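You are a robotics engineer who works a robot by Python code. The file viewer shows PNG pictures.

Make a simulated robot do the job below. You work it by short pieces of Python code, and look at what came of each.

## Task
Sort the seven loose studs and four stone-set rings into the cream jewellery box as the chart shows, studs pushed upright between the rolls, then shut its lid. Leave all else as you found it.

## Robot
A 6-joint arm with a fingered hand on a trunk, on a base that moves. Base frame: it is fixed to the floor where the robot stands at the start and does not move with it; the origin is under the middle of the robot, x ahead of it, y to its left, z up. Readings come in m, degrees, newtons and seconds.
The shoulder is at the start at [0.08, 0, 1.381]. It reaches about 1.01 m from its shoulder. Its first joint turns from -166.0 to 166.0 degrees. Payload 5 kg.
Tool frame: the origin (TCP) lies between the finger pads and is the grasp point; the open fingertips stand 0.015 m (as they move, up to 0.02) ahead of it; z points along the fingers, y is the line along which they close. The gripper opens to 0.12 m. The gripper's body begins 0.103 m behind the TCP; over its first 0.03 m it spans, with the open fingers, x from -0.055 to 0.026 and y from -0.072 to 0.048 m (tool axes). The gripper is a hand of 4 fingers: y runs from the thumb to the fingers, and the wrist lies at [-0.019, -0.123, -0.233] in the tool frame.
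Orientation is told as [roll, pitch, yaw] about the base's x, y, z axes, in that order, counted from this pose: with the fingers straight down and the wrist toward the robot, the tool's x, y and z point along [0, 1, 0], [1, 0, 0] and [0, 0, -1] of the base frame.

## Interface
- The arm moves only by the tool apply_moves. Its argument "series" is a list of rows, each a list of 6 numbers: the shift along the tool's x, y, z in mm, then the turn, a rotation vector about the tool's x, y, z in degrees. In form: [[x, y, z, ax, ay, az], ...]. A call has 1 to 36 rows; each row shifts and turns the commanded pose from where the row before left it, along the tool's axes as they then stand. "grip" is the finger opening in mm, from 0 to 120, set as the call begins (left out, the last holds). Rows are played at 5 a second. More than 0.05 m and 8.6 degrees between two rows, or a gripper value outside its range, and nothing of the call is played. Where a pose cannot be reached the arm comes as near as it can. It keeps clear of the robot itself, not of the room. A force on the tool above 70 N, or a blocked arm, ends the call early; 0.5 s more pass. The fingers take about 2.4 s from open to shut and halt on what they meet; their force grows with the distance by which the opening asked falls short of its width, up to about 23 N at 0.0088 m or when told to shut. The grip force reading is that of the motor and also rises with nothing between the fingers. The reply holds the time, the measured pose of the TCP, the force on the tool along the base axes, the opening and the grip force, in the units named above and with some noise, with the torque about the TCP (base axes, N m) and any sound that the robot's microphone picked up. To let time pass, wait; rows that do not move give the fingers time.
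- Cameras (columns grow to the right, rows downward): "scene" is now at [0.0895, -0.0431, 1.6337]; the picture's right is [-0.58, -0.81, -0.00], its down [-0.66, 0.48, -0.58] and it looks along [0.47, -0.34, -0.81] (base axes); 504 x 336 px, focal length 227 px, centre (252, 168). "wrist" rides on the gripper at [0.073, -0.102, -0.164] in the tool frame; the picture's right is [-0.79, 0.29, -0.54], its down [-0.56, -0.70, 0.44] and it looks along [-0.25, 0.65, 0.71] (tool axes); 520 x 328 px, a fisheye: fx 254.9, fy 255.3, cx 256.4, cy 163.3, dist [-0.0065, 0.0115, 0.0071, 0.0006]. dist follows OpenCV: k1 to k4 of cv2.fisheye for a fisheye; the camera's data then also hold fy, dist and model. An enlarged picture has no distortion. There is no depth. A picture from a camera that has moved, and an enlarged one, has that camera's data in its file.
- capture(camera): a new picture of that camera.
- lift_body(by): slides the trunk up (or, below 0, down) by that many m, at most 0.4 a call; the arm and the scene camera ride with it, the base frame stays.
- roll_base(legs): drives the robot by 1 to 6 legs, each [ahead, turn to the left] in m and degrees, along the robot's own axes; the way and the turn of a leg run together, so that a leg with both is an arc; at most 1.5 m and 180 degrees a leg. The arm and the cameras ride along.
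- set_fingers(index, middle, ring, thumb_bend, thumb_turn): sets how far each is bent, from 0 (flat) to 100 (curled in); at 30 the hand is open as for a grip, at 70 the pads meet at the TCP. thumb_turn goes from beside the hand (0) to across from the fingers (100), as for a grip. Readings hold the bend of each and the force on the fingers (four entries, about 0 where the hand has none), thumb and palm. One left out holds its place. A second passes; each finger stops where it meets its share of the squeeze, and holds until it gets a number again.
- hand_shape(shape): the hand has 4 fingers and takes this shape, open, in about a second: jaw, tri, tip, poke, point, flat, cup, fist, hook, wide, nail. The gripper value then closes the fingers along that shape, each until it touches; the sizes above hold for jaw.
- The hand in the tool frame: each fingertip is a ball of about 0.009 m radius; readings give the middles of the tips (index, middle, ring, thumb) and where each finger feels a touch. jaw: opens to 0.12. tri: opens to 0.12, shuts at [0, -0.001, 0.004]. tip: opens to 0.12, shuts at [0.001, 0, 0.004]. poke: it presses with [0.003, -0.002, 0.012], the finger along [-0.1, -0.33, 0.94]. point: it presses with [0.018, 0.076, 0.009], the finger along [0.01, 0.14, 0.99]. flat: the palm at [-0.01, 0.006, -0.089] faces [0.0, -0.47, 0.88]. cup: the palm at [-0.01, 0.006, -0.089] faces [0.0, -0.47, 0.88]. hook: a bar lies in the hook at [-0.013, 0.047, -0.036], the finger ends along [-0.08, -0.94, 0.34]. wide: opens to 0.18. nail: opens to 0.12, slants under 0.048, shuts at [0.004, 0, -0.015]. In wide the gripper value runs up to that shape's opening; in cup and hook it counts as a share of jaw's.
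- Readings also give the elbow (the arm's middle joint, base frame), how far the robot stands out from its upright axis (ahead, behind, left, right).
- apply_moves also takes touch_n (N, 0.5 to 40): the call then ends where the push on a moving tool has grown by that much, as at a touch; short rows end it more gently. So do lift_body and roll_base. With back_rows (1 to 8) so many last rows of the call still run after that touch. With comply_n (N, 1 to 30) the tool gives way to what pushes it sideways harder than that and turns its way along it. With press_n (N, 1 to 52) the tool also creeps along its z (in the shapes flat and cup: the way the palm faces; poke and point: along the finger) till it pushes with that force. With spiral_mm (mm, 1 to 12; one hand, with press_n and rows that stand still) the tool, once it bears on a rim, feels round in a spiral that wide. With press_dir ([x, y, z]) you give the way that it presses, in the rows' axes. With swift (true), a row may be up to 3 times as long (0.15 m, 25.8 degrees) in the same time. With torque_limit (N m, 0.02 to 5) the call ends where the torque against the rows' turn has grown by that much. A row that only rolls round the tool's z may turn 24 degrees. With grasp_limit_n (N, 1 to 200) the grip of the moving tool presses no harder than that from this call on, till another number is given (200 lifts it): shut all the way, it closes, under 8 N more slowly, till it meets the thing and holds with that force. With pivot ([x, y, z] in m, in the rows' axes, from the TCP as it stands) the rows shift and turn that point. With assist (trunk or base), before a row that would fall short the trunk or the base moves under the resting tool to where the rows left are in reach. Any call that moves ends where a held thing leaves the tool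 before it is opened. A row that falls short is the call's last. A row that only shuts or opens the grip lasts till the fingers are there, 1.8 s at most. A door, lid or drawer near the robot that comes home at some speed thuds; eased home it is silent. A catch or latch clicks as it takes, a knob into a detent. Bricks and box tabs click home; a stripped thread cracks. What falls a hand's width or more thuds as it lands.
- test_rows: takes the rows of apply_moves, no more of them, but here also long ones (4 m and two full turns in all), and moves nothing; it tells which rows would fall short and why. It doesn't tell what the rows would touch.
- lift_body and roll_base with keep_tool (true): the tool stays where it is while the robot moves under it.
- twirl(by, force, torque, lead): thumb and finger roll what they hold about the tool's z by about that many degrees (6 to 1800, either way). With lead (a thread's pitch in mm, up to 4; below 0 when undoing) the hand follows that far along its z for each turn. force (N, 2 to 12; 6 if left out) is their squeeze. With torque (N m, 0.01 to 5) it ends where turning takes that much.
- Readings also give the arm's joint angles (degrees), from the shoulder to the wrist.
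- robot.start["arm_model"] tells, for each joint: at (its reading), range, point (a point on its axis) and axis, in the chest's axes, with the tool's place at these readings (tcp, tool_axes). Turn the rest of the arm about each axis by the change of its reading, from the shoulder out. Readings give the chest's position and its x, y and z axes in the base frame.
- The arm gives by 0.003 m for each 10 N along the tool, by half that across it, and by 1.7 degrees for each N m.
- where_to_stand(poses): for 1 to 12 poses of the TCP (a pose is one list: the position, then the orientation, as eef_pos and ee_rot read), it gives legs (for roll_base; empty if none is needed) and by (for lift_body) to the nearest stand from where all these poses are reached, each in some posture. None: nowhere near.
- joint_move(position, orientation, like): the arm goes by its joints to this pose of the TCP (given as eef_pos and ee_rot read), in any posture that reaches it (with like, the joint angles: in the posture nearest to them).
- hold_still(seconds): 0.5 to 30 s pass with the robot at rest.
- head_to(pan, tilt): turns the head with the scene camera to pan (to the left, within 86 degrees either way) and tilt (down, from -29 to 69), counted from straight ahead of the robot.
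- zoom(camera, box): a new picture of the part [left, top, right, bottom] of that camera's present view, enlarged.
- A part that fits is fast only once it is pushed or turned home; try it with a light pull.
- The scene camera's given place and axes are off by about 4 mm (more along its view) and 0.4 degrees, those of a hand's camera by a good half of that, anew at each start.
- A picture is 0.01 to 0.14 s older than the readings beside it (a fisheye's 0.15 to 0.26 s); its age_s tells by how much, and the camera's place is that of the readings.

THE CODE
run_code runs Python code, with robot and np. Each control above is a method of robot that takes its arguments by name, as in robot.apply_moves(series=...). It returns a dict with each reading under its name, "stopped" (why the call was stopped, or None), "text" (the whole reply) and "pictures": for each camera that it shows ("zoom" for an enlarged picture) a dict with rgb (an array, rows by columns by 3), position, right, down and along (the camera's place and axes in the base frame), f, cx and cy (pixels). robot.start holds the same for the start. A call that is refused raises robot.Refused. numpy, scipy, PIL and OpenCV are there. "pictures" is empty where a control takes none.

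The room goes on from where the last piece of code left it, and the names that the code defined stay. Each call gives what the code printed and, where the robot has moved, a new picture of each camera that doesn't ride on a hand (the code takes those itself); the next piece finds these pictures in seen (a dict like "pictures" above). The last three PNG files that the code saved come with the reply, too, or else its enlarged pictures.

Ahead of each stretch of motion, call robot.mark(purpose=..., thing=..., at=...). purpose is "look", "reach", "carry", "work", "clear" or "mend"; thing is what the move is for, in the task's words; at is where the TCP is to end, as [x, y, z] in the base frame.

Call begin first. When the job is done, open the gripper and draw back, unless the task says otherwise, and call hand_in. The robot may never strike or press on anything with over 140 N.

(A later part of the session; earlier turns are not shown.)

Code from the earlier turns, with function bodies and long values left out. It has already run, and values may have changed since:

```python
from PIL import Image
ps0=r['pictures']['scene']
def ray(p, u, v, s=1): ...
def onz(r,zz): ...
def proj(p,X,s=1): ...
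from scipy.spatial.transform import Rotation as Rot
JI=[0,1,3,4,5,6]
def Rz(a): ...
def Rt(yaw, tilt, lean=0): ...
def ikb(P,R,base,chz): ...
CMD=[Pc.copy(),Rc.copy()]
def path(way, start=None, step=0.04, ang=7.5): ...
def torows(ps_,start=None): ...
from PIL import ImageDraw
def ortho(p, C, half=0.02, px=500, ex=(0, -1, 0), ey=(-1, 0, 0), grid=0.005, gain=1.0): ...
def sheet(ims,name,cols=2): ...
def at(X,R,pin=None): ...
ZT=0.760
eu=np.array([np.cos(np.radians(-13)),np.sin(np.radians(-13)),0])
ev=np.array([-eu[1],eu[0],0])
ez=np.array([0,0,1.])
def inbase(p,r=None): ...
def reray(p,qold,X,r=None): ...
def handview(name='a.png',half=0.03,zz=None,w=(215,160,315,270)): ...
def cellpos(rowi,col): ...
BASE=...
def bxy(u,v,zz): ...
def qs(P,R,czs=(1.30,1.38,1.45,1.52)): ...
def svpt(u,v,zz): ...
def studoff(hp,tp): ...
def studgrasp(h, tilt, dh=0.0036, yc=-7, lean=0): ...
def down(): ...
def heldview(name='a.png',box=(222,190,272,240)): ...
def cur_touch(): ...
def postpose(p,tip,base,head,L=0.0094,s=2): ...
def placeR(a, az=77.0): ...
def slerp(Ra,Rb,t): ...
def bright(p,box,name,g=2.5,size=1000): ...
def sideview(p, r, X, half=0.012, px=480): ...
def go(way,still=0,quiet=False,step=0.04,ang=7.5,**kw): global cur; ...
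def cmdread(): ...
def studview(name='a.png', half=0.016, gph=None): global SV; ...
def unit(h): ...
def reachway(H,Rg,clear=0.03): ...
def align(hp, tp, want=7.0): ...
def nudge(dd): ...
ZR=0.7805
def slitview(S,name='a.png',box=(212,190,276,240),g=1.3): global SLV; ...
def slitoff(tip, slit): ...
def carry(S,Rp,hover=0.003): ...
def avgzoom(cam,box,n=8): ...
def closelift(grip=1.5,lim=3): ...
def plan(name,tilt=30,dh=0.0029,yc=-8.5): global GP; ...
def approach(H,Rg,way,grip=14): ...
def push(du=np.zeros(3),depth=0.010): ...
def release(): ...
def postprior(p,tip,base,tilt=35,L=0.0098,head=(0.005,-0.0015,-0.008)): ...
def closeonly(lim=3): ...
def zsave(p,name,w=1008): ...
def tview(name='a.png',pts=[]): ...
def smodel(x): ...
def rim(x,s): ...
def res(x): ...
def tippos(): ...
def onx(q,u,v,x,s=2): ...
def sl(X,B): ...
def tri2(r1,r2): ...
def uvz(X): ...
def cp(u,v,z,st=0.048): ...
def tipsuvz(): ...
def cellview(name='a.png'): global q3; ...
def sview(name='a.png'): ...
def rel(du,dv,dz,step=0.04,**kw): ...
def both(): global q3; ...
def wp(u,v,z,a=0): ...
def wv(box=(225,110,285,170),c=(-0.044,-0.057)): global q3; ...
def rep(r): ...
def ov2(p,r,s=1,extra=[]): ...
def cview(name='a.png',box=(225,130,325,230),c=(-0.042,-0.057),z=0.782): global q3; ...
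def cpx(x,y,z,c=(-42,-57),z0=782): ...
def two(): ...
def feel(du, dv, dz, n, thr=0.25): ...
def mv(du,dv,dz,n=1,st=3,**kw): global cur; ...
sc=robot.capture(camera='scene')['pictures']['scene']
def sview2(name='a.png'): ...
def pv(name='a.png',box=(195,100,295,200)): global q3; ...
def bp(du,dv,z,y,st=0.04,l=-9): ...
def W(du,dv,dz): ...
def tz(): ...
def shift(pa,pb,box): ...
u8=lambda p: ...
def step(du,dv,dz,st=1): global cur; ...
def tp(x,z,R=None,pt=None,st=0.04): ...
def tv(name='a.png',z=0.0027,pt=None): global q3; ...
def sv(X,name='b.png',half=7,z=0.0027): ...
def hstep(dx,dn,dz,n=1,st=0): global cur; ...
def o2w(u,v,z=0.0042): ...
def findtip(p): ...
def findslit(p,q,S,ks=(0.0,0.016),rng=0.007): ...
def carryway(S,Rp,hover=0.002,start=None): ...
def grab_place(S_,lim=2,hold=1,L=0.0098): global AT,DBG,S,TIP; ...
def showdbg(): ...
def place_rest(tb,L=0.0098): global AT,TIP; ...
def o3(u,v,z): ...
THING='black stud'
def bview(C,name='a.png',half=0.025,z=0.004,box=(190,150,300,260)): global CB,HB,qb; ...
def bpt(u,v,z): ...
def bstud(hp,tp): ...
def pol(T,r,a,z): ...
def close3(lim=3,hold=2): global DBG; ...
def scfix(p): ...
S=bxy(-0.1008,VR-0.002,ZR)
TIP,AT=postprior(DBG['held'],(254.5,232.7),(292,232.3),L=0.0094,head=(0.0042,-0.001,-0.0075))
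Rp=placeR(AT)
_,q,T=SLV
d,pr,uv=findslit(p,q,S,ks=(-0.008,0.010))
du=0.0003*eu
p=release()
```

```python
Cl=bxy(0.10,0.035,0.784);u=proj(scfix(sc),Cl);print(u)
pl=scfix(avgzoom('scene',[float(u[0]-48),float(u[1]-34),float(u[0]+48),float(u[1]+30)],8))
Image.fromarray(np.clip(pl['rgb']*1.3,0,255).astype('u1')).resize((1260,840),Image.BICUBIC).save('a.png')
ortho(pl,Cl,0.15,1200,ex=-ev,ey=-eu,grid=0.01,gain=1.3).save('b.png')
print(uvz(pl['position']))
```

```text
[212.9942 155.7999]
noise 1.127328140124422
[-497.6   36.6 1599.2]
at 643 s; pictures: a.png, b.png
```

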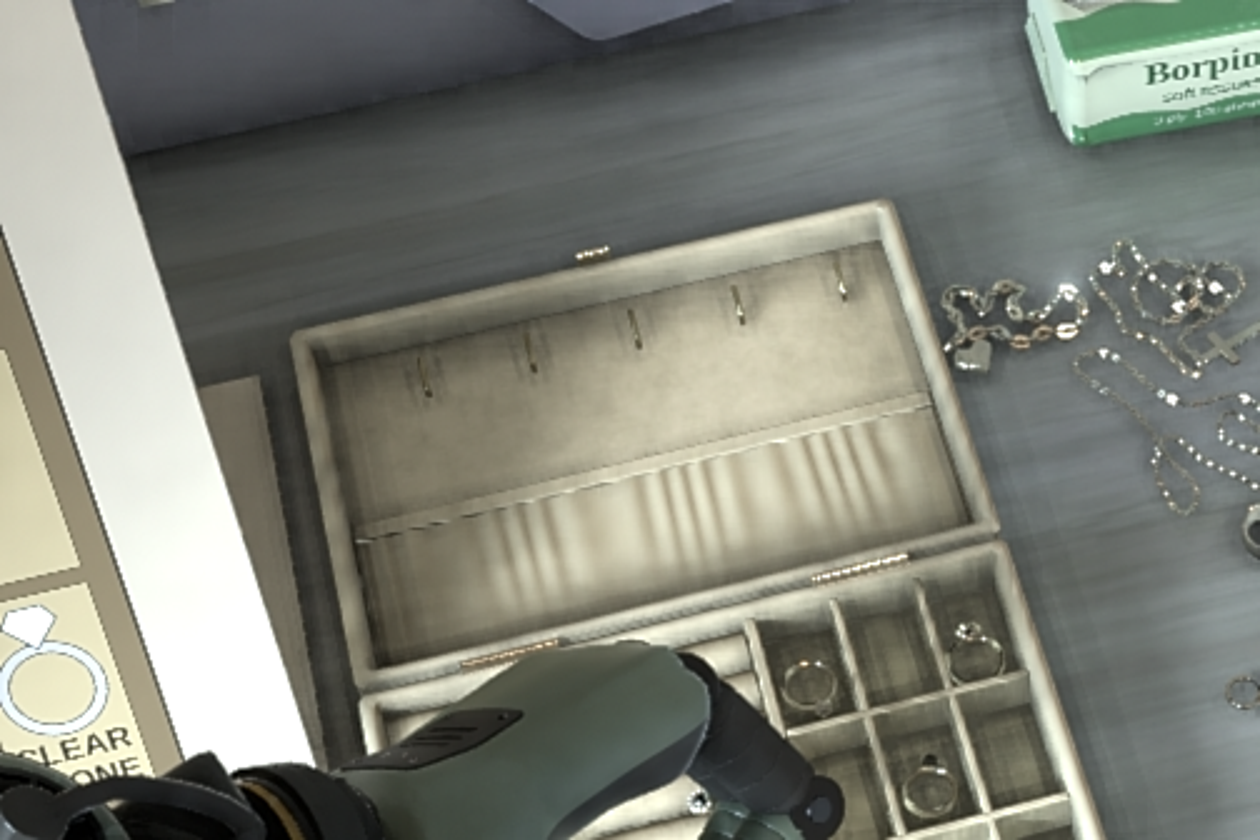

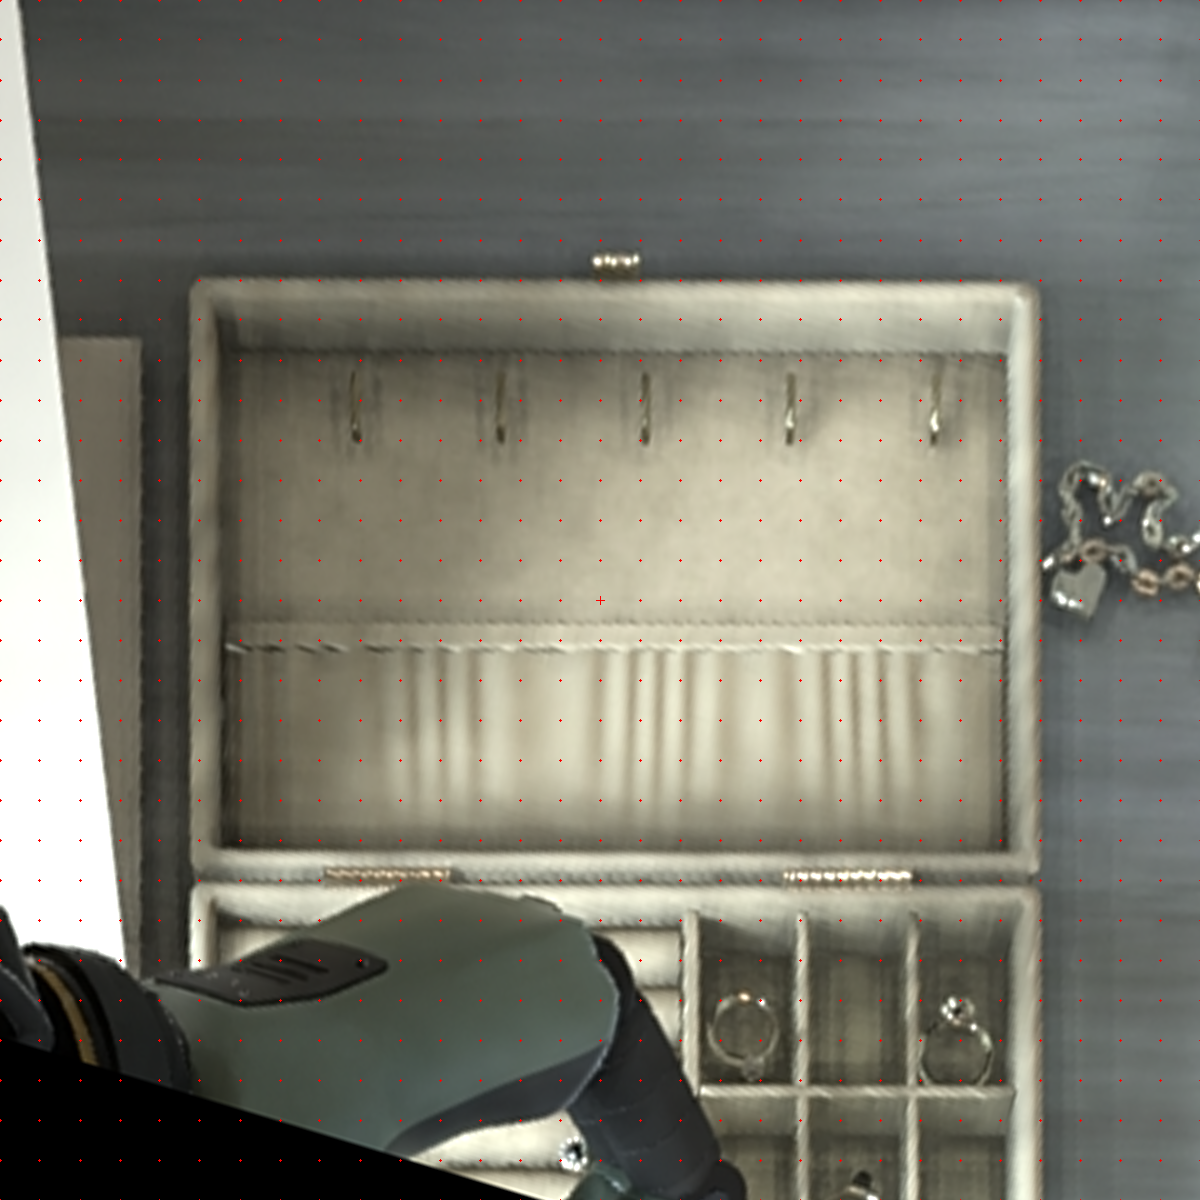

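```python
pm=scfix(avgzoom('scene',[130,10,310,170],6))
im1=Image.fromarray(np.clip(pm['rgb']*1.3,0,255).astype('u1')).resize((1008,672),Image.BICUBIC)
def drawlines(im,p,s):
    d=ImageDraw.Draw(im)
    for uu,col in ((0.25,(255,0,0)),(0.30,(0,255,0)),(0.35,(0,0,255))):
        for vv in np.arange(-0.2,0.21,0.02):
            x=proj(p,bxy(uu,vv,ZT),s);d.ellipse([x[0]-2,x[1]-2,x[0]+2,x[1]+2],fill=col)
    return im
drawlines(im1,pm,2)
im2=Image.fromarray(np.clip(ps0['rgb']*1.2,0,255).astype('u1')).resize((2016,1344),Image.BICUBIC);drawlines(im2,ps0,4)
im2=im2.crop((600,60,1608,732))
sheet([im1,im2],'a.png',1)
```

```text
noise 1.1302339055539212
at 643 s; pictures: a.png
```

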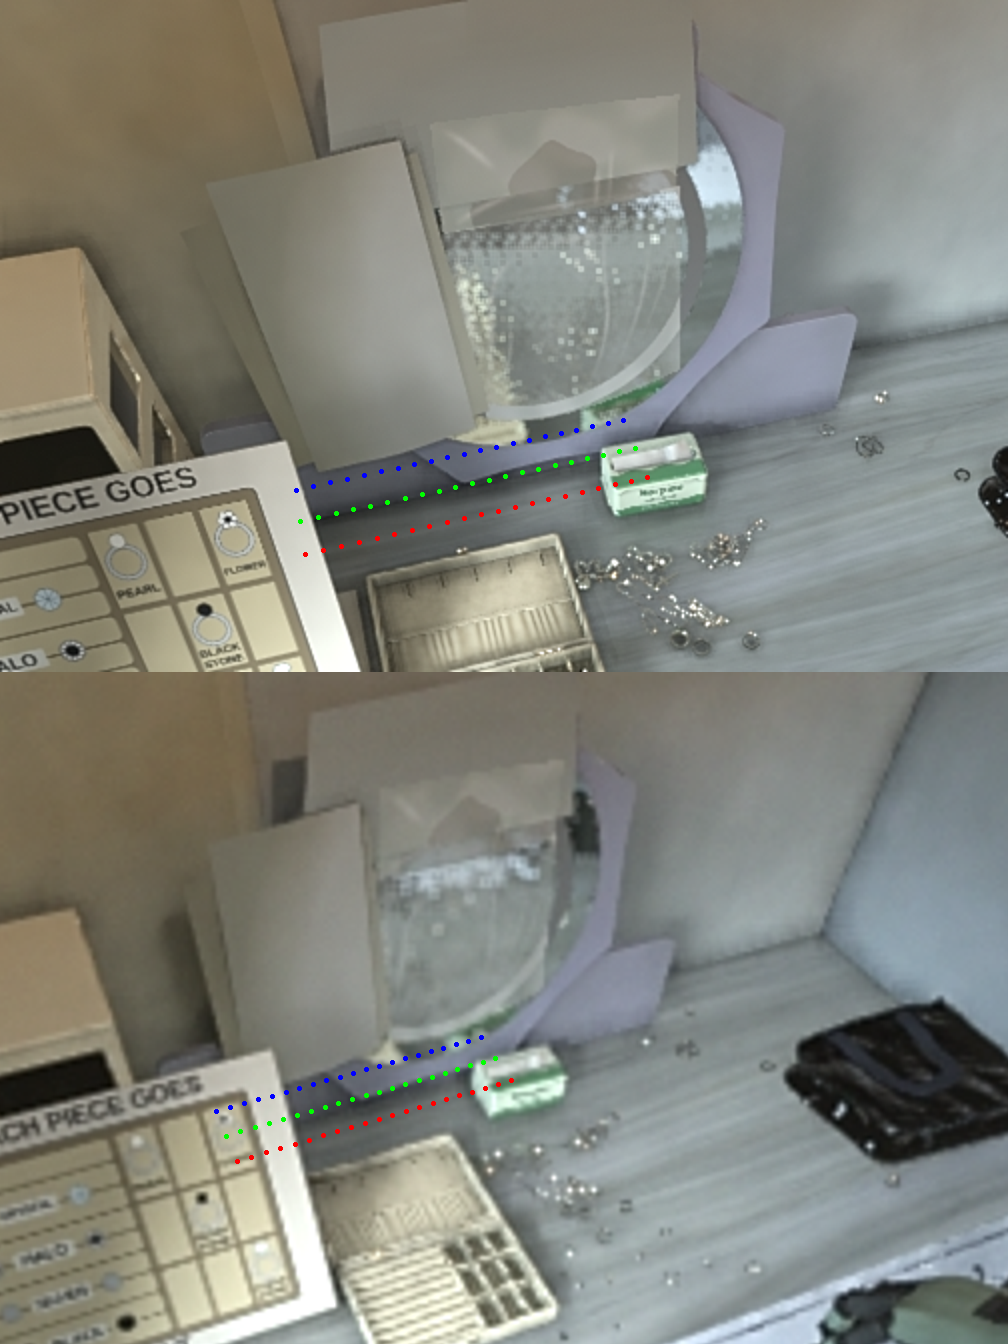

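```python
def tri2(r1,r2):
    A=np.zeros((3,3));b=np.zeros(3)
    for o,d in (r1,r2): M=np.eye(3)-np.outer(d,d);A+=M;b+=M@o
    X=np.linalg.solve(A,b);return X,np.linalg.norm(np.cross(X-r1[0],r1[1]))
for nm,a,b in (('panel br',(481,432),(385,371)),('panel tr',(402,141),(359,132)),('sheet br',(679,368),(545,320)),('chart tr',(284,442),(272,379)),('lid far right',(556,535),(452,464)),('base corner',(855,316),(673,270))):
    X,e=tri2(ray(pm,*a,2),ray(ps0,b[0]+600,b[1]+60,4));print(nm,uvz(X),round(e*1e3,1))
HU,HZ=0.0307,0.784
def lidpt(th,rho,n,v):
    t=np.radians(th);return bxy(HU+rho*np.cos(t)-n*np.sin(t),v,HZ+rho*np.sin(t)+n*np.cos(t))
def Rphi(phi,yaw=-13,tilt=0): return Rot.from_rotvec(-np.radians(phi)*ev).as_matrix()@Rt(yaw,tilt)
print(Rphi(30)[:,2]@eu)
MB=np.array([0.004,0,-0.0157])
for v in (0.005,-0.031):
  for yaw,tilt in ((-13,0),(-13,-15),(-13,15)):
    print('v',v,'yaw',yaw,'tilt',tilt)
    for th in (0,20,40,60,80,95,108):
        phi=-10+th*(95/108);P,R=at(lidpt(th,0.1485,-0.009,v),Rphi(phi,yaw,tilt),MB)
        s=ikb(P,R,BASE,1.35);print('  ',th,round(phi),[np.round(x[JI]).astype(int).tolist() for x in s][:2])
```

```text
panel br [267.2 -18.3 870.2] 1.2
panel tr [ 281.4   -1.3 1172.2] 2.9
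sheet br [ 266.9 -241.5  891.7] 6.1
chart tr [ 147.9  154.1 1012.2] 3.7
lid far right [179.9 -73.7 772. ] 5.1
base corner [ 310.3 -469.   877.4] 4.1
0.5000000000000001
v 0.005 yaw -13 tilt 0
   0 -10 [[-64, 45, 38, 2, -56, -3], [-64, 45, 38, -178, 56, 177]]
   20 8 [[-63, 29, 69, 3, -54, -4], [-63, 29, 69, -177, 54, 176]]
   40 25 [[-63, 18, 86, 5, -42, -6], [-63, 18, 86, -175, 42, 174]]
   60 43 [[-62, 7, 95, 11, -23, -11], [-62, 7, 95, -169, 23, 169]]
   80 60 [[-62, -2, 96, 121, -6, -121], [-62, -2, 96, -59, 6, 59]]
   95 74 [[-61, -5, 91, 168, -26, -167], [-61, -5, 91, -12, 26, 13]]
   108 85 [[-61, -6, 82, 173, -46, -172], [-61, -6, 82, -7, 46, 8]]
v 0.005 yaw -13 tilt -15
   0 -10 [[-69, 45, 38, -16, -56, 2], [-69, 45, 38, 164, 56, -178]]
   20 8 [[-69, 29, 69, -17, -54, 3], [-69, 29, 69, 163, 54, -177]]
   40 25 [[-70, 18, 86, -22, -43, 8], [-70, 18, 86, 158, 43, -172]]
   60 43 [[-70, 7, 95, -37, -26, 25], [-70, 7, 95, 143, 26, -155]]
   80 60 [[-71, -2, 96, -105, -16, 96], [-71, -2, 96, 75, 16, -84]]
   95 74 [[-71, -5, 91, -148, -30, 140], [-71, -5, 91, 32, 30, -40]]
   108 85 [[-71, -6, 82, -159, -49, 154], [-71, -6, 82, 21, 49, -26]]
v 0.005 yaw -13 tilt 15
   0 -10 [[-59, 47, 31, 19, -54, -10], [-59, 47, 31, -161, 54, 170]]
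   20 8 [[-58, 31, 65, 23, -54, -11], [-58, 31, 65, -157, 54, 169]]
   40 25 [[-57, 19, 82, 31, -43, -19], [-57, 19, 82, -149, 43, 161]]
   60 43 [[-55, 9, 91, 52, -30, -41], [-55, 9, 91, -128, 30, 139]]
   80 60 [[-54, 1, 92, 103, -26, -93], [-54, 1, 92, -77, 26, 87]]
   95 74 [[-53, -2, 87, 136, -37, -127], [-53, -2, 87, -44, 37, 53]]
   108 85 [[-52, -2, 79, 149, -54, -143], [-52, -2, 79, -31, 54, 37]]
v -0.031 yaw -13 tilt 0
   0 -10 [[-61, 46, 36, 3, -55, -7], [-61, 46, 36, -177, 55, 173]]
   20 8 [[-60, 30, 68, 6, -54, -8], [-60, 30, 68, -174, 54, 172]]
   40 25 [[-59, 18, 85, 10, -42, -11], [-59, 18, 85, -170, 42, 169]]
   60 43 [[-58, 8, 94, 23, -24, -23], [-58, 8, 94, -157, 24, 157]]
   80 60 [[-56, -1, 95, 107, -11, -106], [-56, -1, 95, -73, 11, 74]]
   95 74 [[-55, -5, 90, 156, -27, -154], [-55, -5, 90, -24, 27, 26]]
   108 85 [[-55, -5, 81, 166, -47, -164], [-55, -5, 81, -14, 47, 16]]
v -0.031 yaw -13 tilt -15
   0 -10 [[-66, 45, 38, -14, -56, -2], [-66, 45, 38, 166, 56, 178]]
   20 8 [[-66, 29, 69, -14, -53, -2], [-66, 29, 69, 166, 53, 178]]
   40 25 [[-65, 18, 86, -16, -41, 3], [-65, 18, 86, 164, 41, -177]]
   60 43 [[-65, 7, 95, -27, -23, 16], [-65, 7, 95, 153, 23, -164]]
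   80 60 [[-65, -2, 96, -112, -11, 103], [-65, -2, 96, 68, 11, -77]]
   95 74 [[-65, -5, 91, -158, -28, 152], [-65, -5, 91, 22, 28, -28]]
   108 85 [[-65, -6, 82, -166, -47, 162], [-65, -6, 82, 14, 47, -18]]
v -0.031 yaw -13 tilt 15
   0 -10 [[-56, 50, 26, 22, -52, -14], [-56, 50, 26, -158, 52, 166]]
   20 8 [[-55, 32, 63, 26, -54, -16], [-55, 32, 63, -154, 54, 164]]
   40 25 [[-53, 20, 80, 35, -45, -24], [-53, 20, 80, -145, 45, 156]]
   60 43 [[-51, 10, 89, 57, -33, -46], [-51, 10, 89, -123, 33, 134]]
   80 60 [[-49, 3, 90, 102, -31, -91], [-49, 3, 90, -78, 31, 89]]
   95 74 [[-47, -1, 85, 131, -41, -122], [-47, -1, 85, -49, 41, 58]]
   108 85 [[-46, -1, 77, 145, -57, -137], [-46, -1, 77, -35, 57, 43]]
at 643 s; pictures: none, as the robot has not moved
```

```python
p,q,T=SLV;Xs=onz(ray(q,432,330+130,2),0.7803);print('stud',uvz(Xs))
am=robot.start['arm_model'];print({k:(v if k!='joints' else None) for k,v in am.items()} if isinstance(am,dict) else am)
VP=0.005
def lidpose(th,phi,tilt=15,rho=0.1485,n=-0.007,gam=0): return at(lidpt(th,rho,n,VP),Rz(gam)@Rphi(phi,-13,tilt),MB)
for tilt in (12,18):
    print('tilt',tilt)
    for th in (0,20,40,55,70,85,100,110):
        phi=-12+th*(97/110);print('  ',th,round(phi),qs(*lidpose(th,phi,tilt),czs=(1.30,1.35)))
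TB=np.array([0.0,-0.040,0.002])
for al,rho,phi,gam in ((118,0.130,82,3),(135,0.135,70,12),(150,0.138,60,20),(165,0.146,52,25),(179,0.163,50,25)):
    print(al,qs(*at(lidpt(al,rho,0,VP),Rz(gam)@Rphi(phi,-13,15),TB),czs=(1.30,1.35,1.42)))
```

```text
stud [-99.5  45.1 780.3]
{'at': [95.26, 37.69, 0.0, 79.88, 41.25, -114.75, -76.43], 'range': [[-164.0, 164.0], [-66.0, 124.0], [0.0, 0.0], [2.0, 147.0], [-164.0, 164.0], [-115.0, 115.0], [-172.0, 172.0]], 'point': [[0.08, 0.0003, 0.1051], [0.08, 0.0003, 0.0001], [0.0731, -0.0741, -0.0966], [0.0544, -0.2781, -0.2984], [0.0439, -0.392, -0.2823], [0.0251, -0.596, -0.1753], [0.0672, -0.596, -0.2313]], 'axis': [[0.0, -0.0002, -1.0], [-0.9958, 0.0917, 0.0], [0.0, 0.0, 0.0], [-0.9958, 0.0917, 0.0], [-0.0813, -0.8826, 0.463], [-0.7766, -0.2351, -0.5844], [0.6013, -0.0001, -0.799]], 'slides': [False, False, False, False, False, False, False], 'tcp': [0.1479, -0.5766, -0.4084], 'tool_axes': [[-0.0003, 1.0, -0.0003], [1.0, 0.0003, -0.0006], [-0.0006, -0.0003, -1.0]]}
tilt 12
   0 -12 [[-60, 46, 45, 14, -66, -4], [-60, 49, 29, 15, -55, -8]]
   20 6 [[-59, 32, 73, 16, -63, -6], [-59, 31, 65, 18, -56, -9]]
   40 23 [[-58, 21, 90, 22, -53, -11], [-58, 19, 83, 24, -46, -15]]
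   55 36 [[-57, 13, 98, 29, -41, -19], [-57, 11, 91, 35, -34, -26]]
   70 50 [[-56, 5, 102, 47, -28, -37], [-56, 4, 95, 61, -23, -52]]
   85 63 [[-55, -1, 102, 92, -21, -82], [-55, -1, 94, 112, -23, -104]]
   100 76 [[-54, -5, 97, 136, -32, -127], [-54, -4, 87, 144, -38, -137]]
   110 85 [[-53, -6, 91, 149, -44, -142], [-53, -4, 80, 153, -52, -148]]
tilt 18
   0 -12 [[-58, 46, 42, 20, -65, -6], [-58, 51, 23, 23, -52, -11]]
   20 6 [[-57, 32, 70, 24, -63, -8], [-57, 32, 63, 26, -56, -11]]
   40 23 [[-56, 21, 88, 30, -53, -14], [-56, 20, 81, 34, -47, -19]]
   55 36 [[-55, 14, 96, 40, -43, -24], [-55, 12, 89, 47, -37, -33]]
   70 50 [[-53, 6, 100, 60, -33, -45], [-53, 6, 92, 72, -29, -59]]
   85 63 [[-52, 0, 100, 95, -29, -82], [-52, 0, 91, 109, -31, -98]]
   100 76 [[-51, -3, 95, 129, -38, -117], [-51, -2, 85, 136, -44, -127]]
   110 85 [[-50, -4, 89, 142, -49, -132], [-50, -2, 78, 146, -57, -138]]
118 [[-48, -9, 98, 135, -46, -123], [-48, -8, 88, 140, -52, -131], [-48, -4, 72, 145, -62, -140]]
135 [[-40, -11, 105, 109, -52, -94], [-40, -10, 95, 115, -55, -103], [-40, -7, 80, 122, -61, -116]]
150 [[-36, -9, 106, 95, -63, -79], [-36, -9, 97, 100, -64, -89], [-36, -6, 82, 105, -66, -101]]
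165 [[-34, -8, 105, 88, -70, -74], [-34, -8, 96, 91, -70, -83], [-34, -5, 82, 95, -71, -95]]
179 [[-32, -10, 102, 87, -72, -78], [-32, -9, 93, 90, -72, -87], [-32, -6, 77, 94, -72, -99]]
at 643 s; pictures: none, as the robot has not moved
```

```python
IC=np.array([0.005,0.0148,-0.0147]);Rs=Rphi(-13,-13,0)
Xh=Xs+0.001*eu;Xh[2]=0.7812+0.0095
I0=CMD[0]+CMD[1]@IC;print(uvz(I0))
way=[at(I0+(Xh-I0)*0.15+0.010*ez,slerp(CMD[1],Rs,0.15),IC),at(Xh+0.016*ez,slerp(CMD[1],Rs,0.85),IC),at(Xh+0.005*ez,Rs,IC)]
print(qs(*way[-1],czs=(1.35,)))
t=robot.test_rows(series=torows(path(way)))['text'];print(t[:200])
if t.startswith('every'):
    robot.mark(purpose='reach',thing='black stud',at=list(at(Xh,Rs,IC)[0]))
    r=go(way,still=2);bview(Xs,z=0.0203)
```

```text
[-84.3  39.6 804. ]
[[-68, 0, 113, 0, -89, 1]]
every row is in reach
fingertips at the last pose, as now bent (base frame): [[0.51, -0.412, 0.795], [0.498, -0.425, 0.841], [0.491, -0.446, 0.852], [0.481, -0.408, 0.805]]
t 645.5 pos [0.4917, -0.4122, 0.7852] rot [-0.7, 12.8, -13.1] F [0.2, -0.8, 1.0] open 0.0104 gf 0.0 ff [0.0, 0.0, 0.1, 0.0, 0.0, 0.0] stop None
  tips [0.0049, 0.0151, -0.0149] [0.002, -0.0165, -0.0163] q [-68.1, 0.2, 0.0, 112.7, -1.1, -88.7, 0.9] chz 1.3497
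   ['mean force: [0.49, 0.02, -0.28]', "joints allow a turn about the tool's z of: [70.0, -80.0]"]
noise 1.2269314899371286
index [-98.5  45.1 796. ] thumb [-128.9   42.2  804.5] cam [-179.4  114.7  967.1]
at 646 s; pictures: scene, a.png
```

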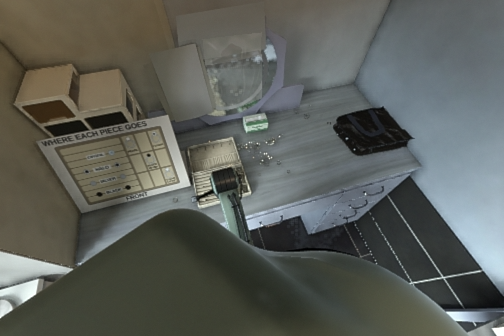

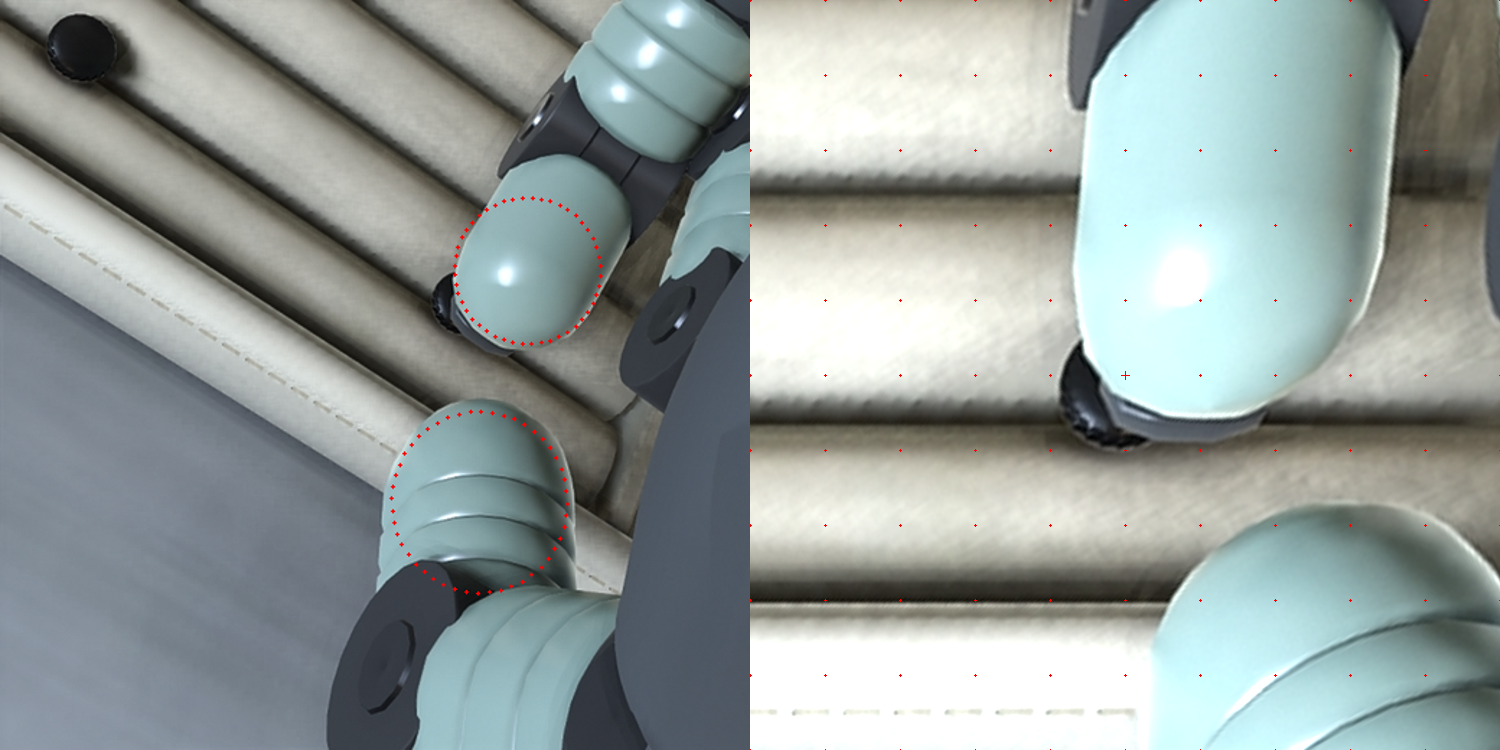

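```python
robot.mark(purpose='work',thing='black stud',at=list(CMD[0]-0.006*ez))
d=-0.001*eu+0.0007*ev
r=go([(CMD[0]+d-0.003*ez,CMD[1]),(CMD[0]+d-0.009*ez,CMD[1],0.0012)],touch_n=2);print(uvz(CMD[0]+CMD[1]@IC))
robot.mark(purpose='clear',thing='black stud',at=list(CMD[0]+0.02*ez))
r=go([(CMD[0]+0.006*ez,CMD[1]),(CMD[0]+0.022*ez+0.012*eu,CMD[1])],still=2,quiet=True)
pw_=avgzoom('wrist',[150,130,300,260],2)
Image.fromarray(np.clip(pw_['rgb']*1.2,0,255).astype('u1')).resize((1040,1040),Image.BICUBIC).save('b.png')
bview(Xs,z=0.0203,half=0.0125,box=(225,190,275,240))
```

```text
t 647.3 pos [0.4918, -0.4113, 0.7783] rot [-0.7, 12.8, -13.2] F [-0.4, -0.6, 1.3] open 0.0103 gf 0.1 ff [1.3, 0.1, 0.0, 0.1, 0.0, 0.0] stop stopped in row 6: the force on the tool changed by as much as was asked; the commanded pose now lies on the row's line, as far along as the tool got
  tips [0.0054, 0.0142, -0.0153] [0.002, -0.0165, -0.0163] q [-68.3, -0.2, 0.0, 112.0, -1.3, -87.6, 1.2] chz 1.3497
   ['touch: [[0.0032, 0.0157, -0.0061], -, -, -]', "joints allow a turn about the tool's z of: [70.0, -90.0]", "stopped in row 6: the force on the tool changed by as much as was asked; the commanded pose now lies on the row's line, as far along as the tool got"]
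[-99.3  46.2 789.3]
noise 4.643797167574999
noise 2.90184573223014
index [-86.9  46.1 811.2] thumb [-117.6   43.   819.6] cam [-168.3  116.7  981.6]
at 648 s; pictures: scene, b.png, a.png
```

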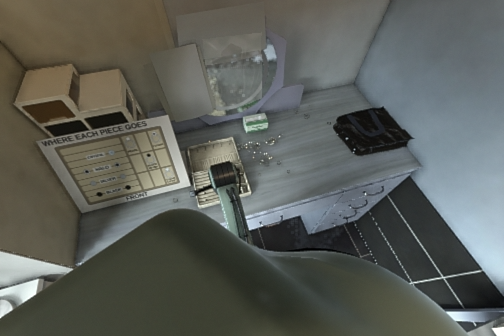

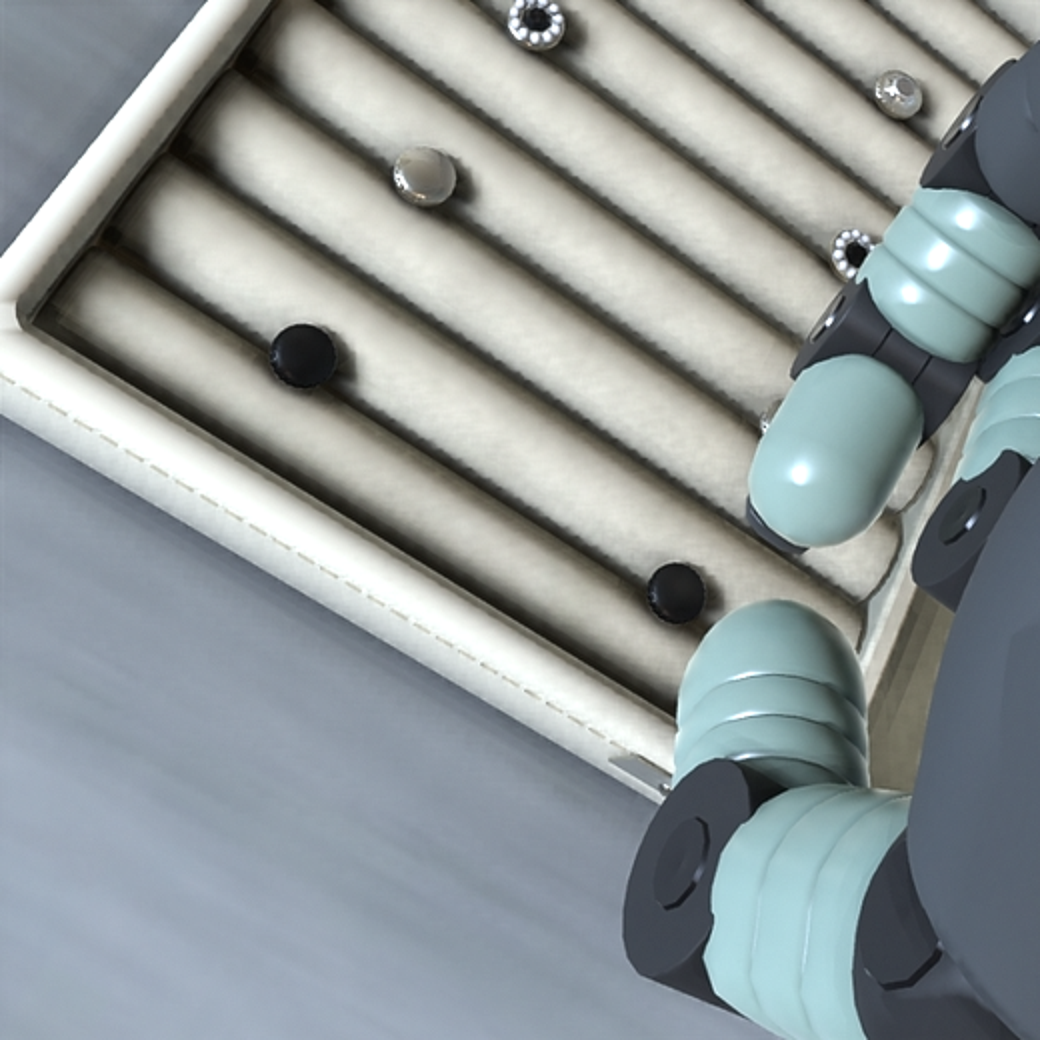

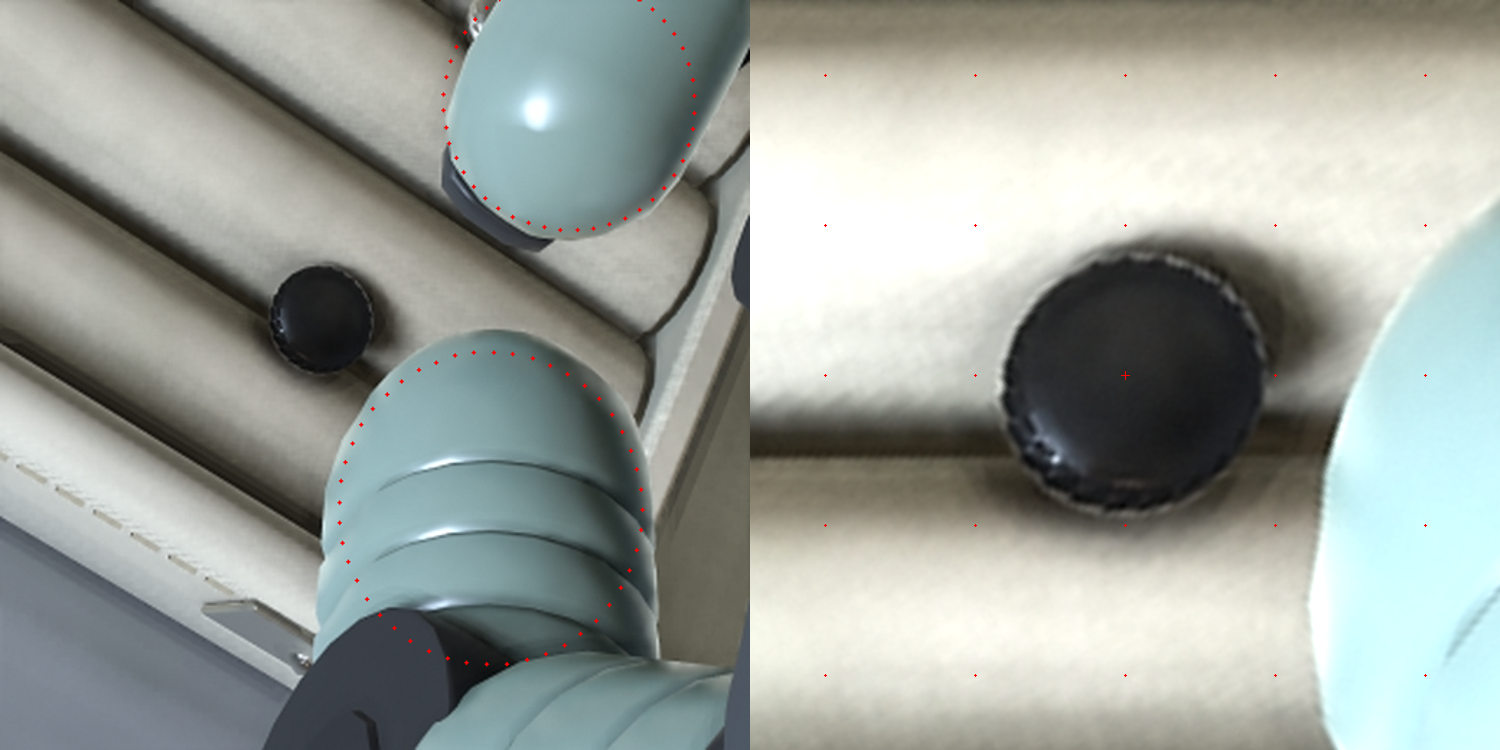

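```python
pc=avgzoom('scene',[30,108,200,220],6)
Image.fromarray(np.clip(pc['rgb']*1.15,0,255).astype('u1')).resize((1260,840),Image.BICUBIC).save('a.png')
pw_=avgzoom('wrist',[140,40,400,280],3);qw_=inbase(pw_,cmdread());qw_['rgb']=pw_['rgb']
u=proj(scfix(sc),bxy(-0.05,0.03,ZR));pb=scfix(avgzoom('scene',[float(u[0]-42),float(u[1]-28),float(u[0]+42),float(u[1]+28)],6))
sheet([ortho(qw_,bxy(-0.045,0.03,ZR),0.12,720,ex=-ev,ey=-eu,grid=0,gain=1.2),ortho(pb,bxy(-0.045,0.03,ZR),0.12,720,ex=-ev,ey=-eu,grid=0,gain=1.3)],'b.png')
```

```text
noise 1.1290709346773309
noise 3.171806634125806
noise 1.1296122467066223
at 648 s; pictures: a.png, b.png
```

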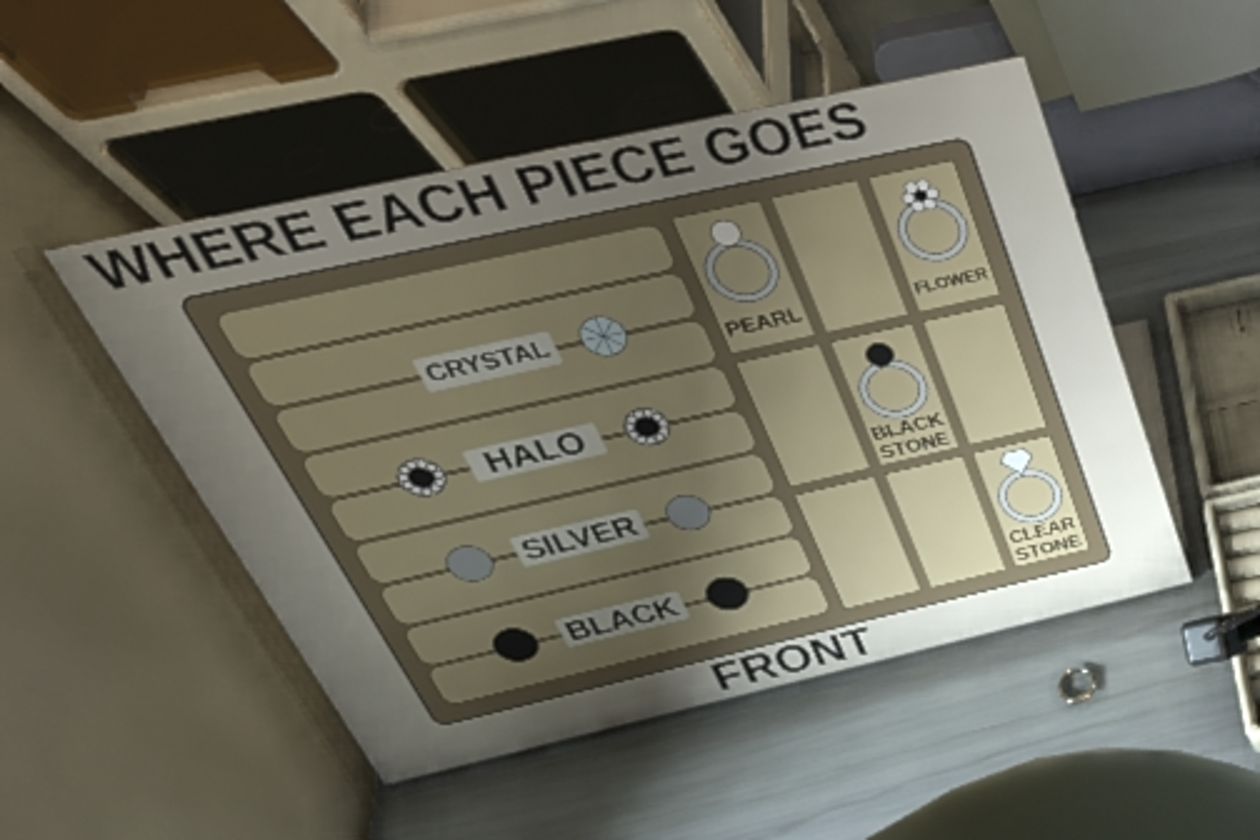

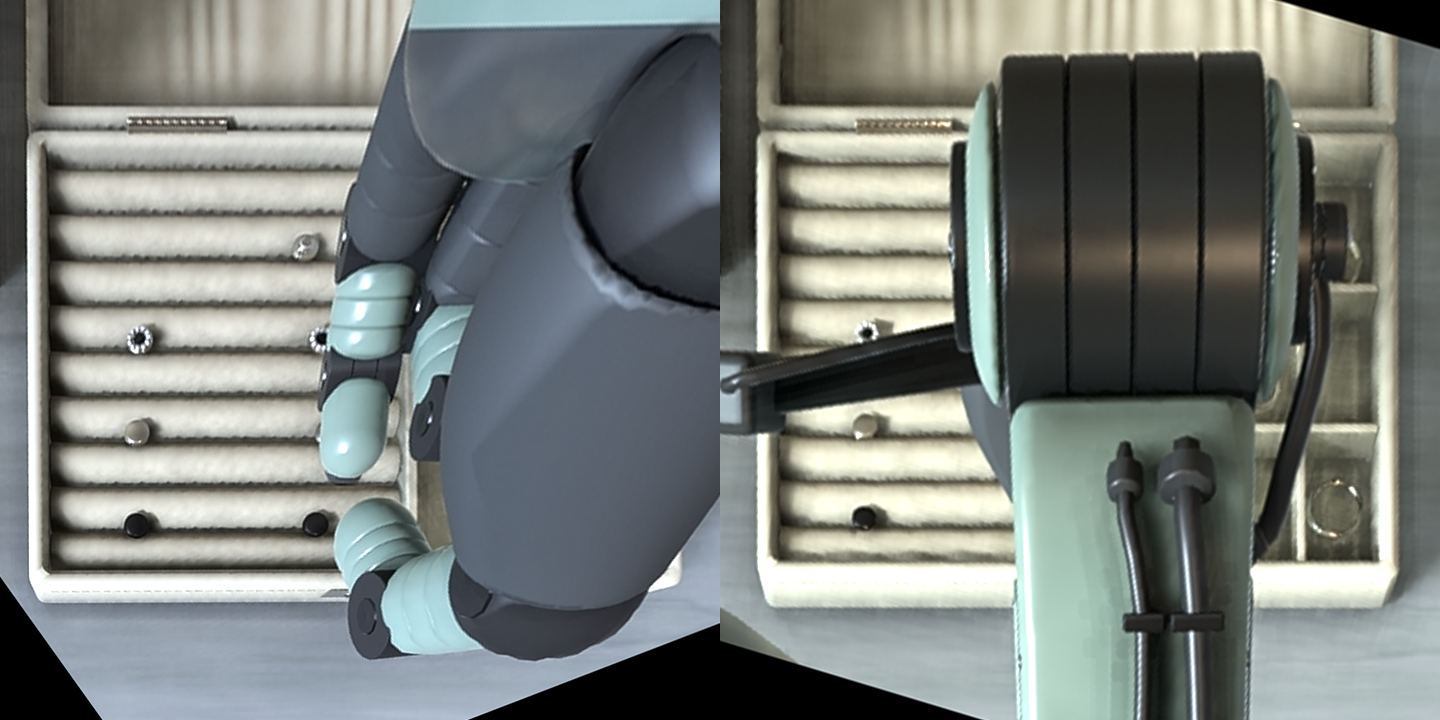

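```python
THING='lid of the jewellery box';HU,HZ=0.030,0.7845
Rl=Rphi(-8,-13,15)
Xw=bxy(0.1768,VP,0.7745)
M0=CMD[0]+CMD[1]@MB
A=M0+(Xw-M0)*0.15;A[2]=0.832;B=M0+(Xw-M0)*0.88;B[2]=0.825
way=[at(A,slerp(CMD[1],Rl,0.15),MB),at(B,slerp(CMD[1],Rl,0.9),MB),at(Xw+0.027*ez,Rl,MB)]
t=robot.test_rows(series=torows(path(way+[at(Xw,Rl,MB)])))['text'];print(t[:300])
if t.startswith('every'):
    robot.mark(purpose='reach',thing=THING,at=list(at(Xw,Rl,MB)[0]))
    r=go(way,grip=18,still=2);bview(Xw,z=0.022,half=0.0375,box=(170,150,310,270))
```

```text
every row is in reach
fingertips at the last pose, as now bent (base frame): [[0.784, -0.515, 0.771], [0.765, -0.537, 0.809], [0.756, -0.56, 0.813], [0.754, -0.511, 0.777]]
t 650.9 pos [0.7655, -0.5118, 0.7829] rot [15.1, 8.3, -12.8] F [-0.4, -0.4, 0.5] open 0.0181 gf 0.0 ff [0.0, 0.0, 0.1, 0.1, 0.0, 0.0] stop None
  tips [0.0039, 0.019, -0.0154] [0.0021, -0.0194, -0.0171] q [-58.8, 42.9, 0.0, 43.5, 18.5, -59.8, -7.6] chz 1.3497
   ['mean force: [1.12, -0.69, -0.22]', "joints allow a turn about the tool's z of: [60.0, -20.0]"]
noise 1.2021289101833124
index [194.7   4.8 797.5] thumb [156.9   2.6 804.1] cam [ 97.6  33.6 974.4]
at 651 s; pictures: scene, a.png
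```

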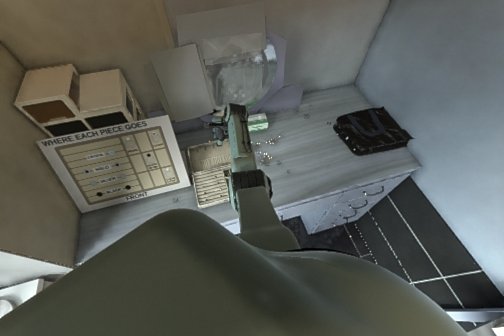

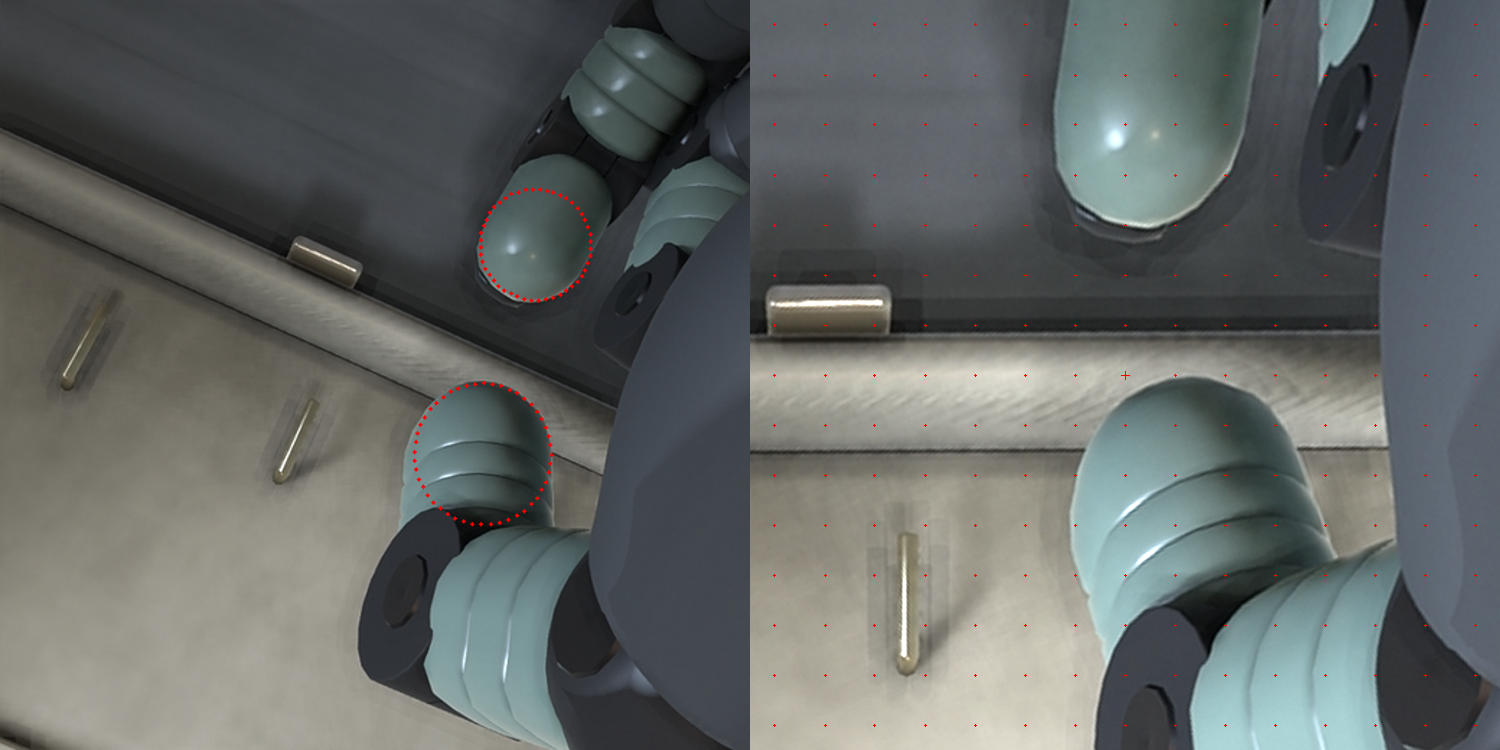

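```python
d=0.001*eu
r=go([(CMD[0]+d-0.018*ez,CMD[1],0.009),(CMD[0]+d-0.028*ez,CMD[1],0.002)],touch_n=1.5)
print('MB',uvz(CMD[0]+CMD[1]@MB),[uvz(CMD[0]+CMD[1]@np.array(t)) for t in cur_touch()])
bview(Xw,z=0.022,half=0.0375,box=(170,150,310,270))
```

```text
t 652.9 pos [0.768, -0.512, 0.7626] rot [15.2, 8.1, -12.9] F [-0.1, 0.4, 0.9] open 0.0196 gf 0.1 ff [0.0, 1.3, 0.0, 0.0, 0.0, 0.0] stop stopped in row 7: the force on the tool changed by as much as was asked; the commanded pose now lies on the row's line, as far along as the tool got
  tips [0.0039, 0.019, -0.0154] [0.0015, -0.02, -0.0168] q [-58.8, 44.4, 0.0, 37.2, 19.4, -55.1, -9.4] chz 1.3497
   ['touch: [-, [-0.0145, 0.0056, -0.0272], -, -]', "joints allow a turn about the tool's z of: [50.0, -10.0]", "stopped in row 7: the force on the tool changed by as much as was asked; the commanded pose now lies on the row's line, as far along as the tool got"]
MB [177.1   4.9 778.6] [array([183.5, -16. , 784. ])]
noise 2.8022689221987163
index [195.9   4.9 775.6] thumb [157.3   2.1 781.9] cam [ 98.7  33.2 952.7]
at 653 s; pictures: scene, a.png
```

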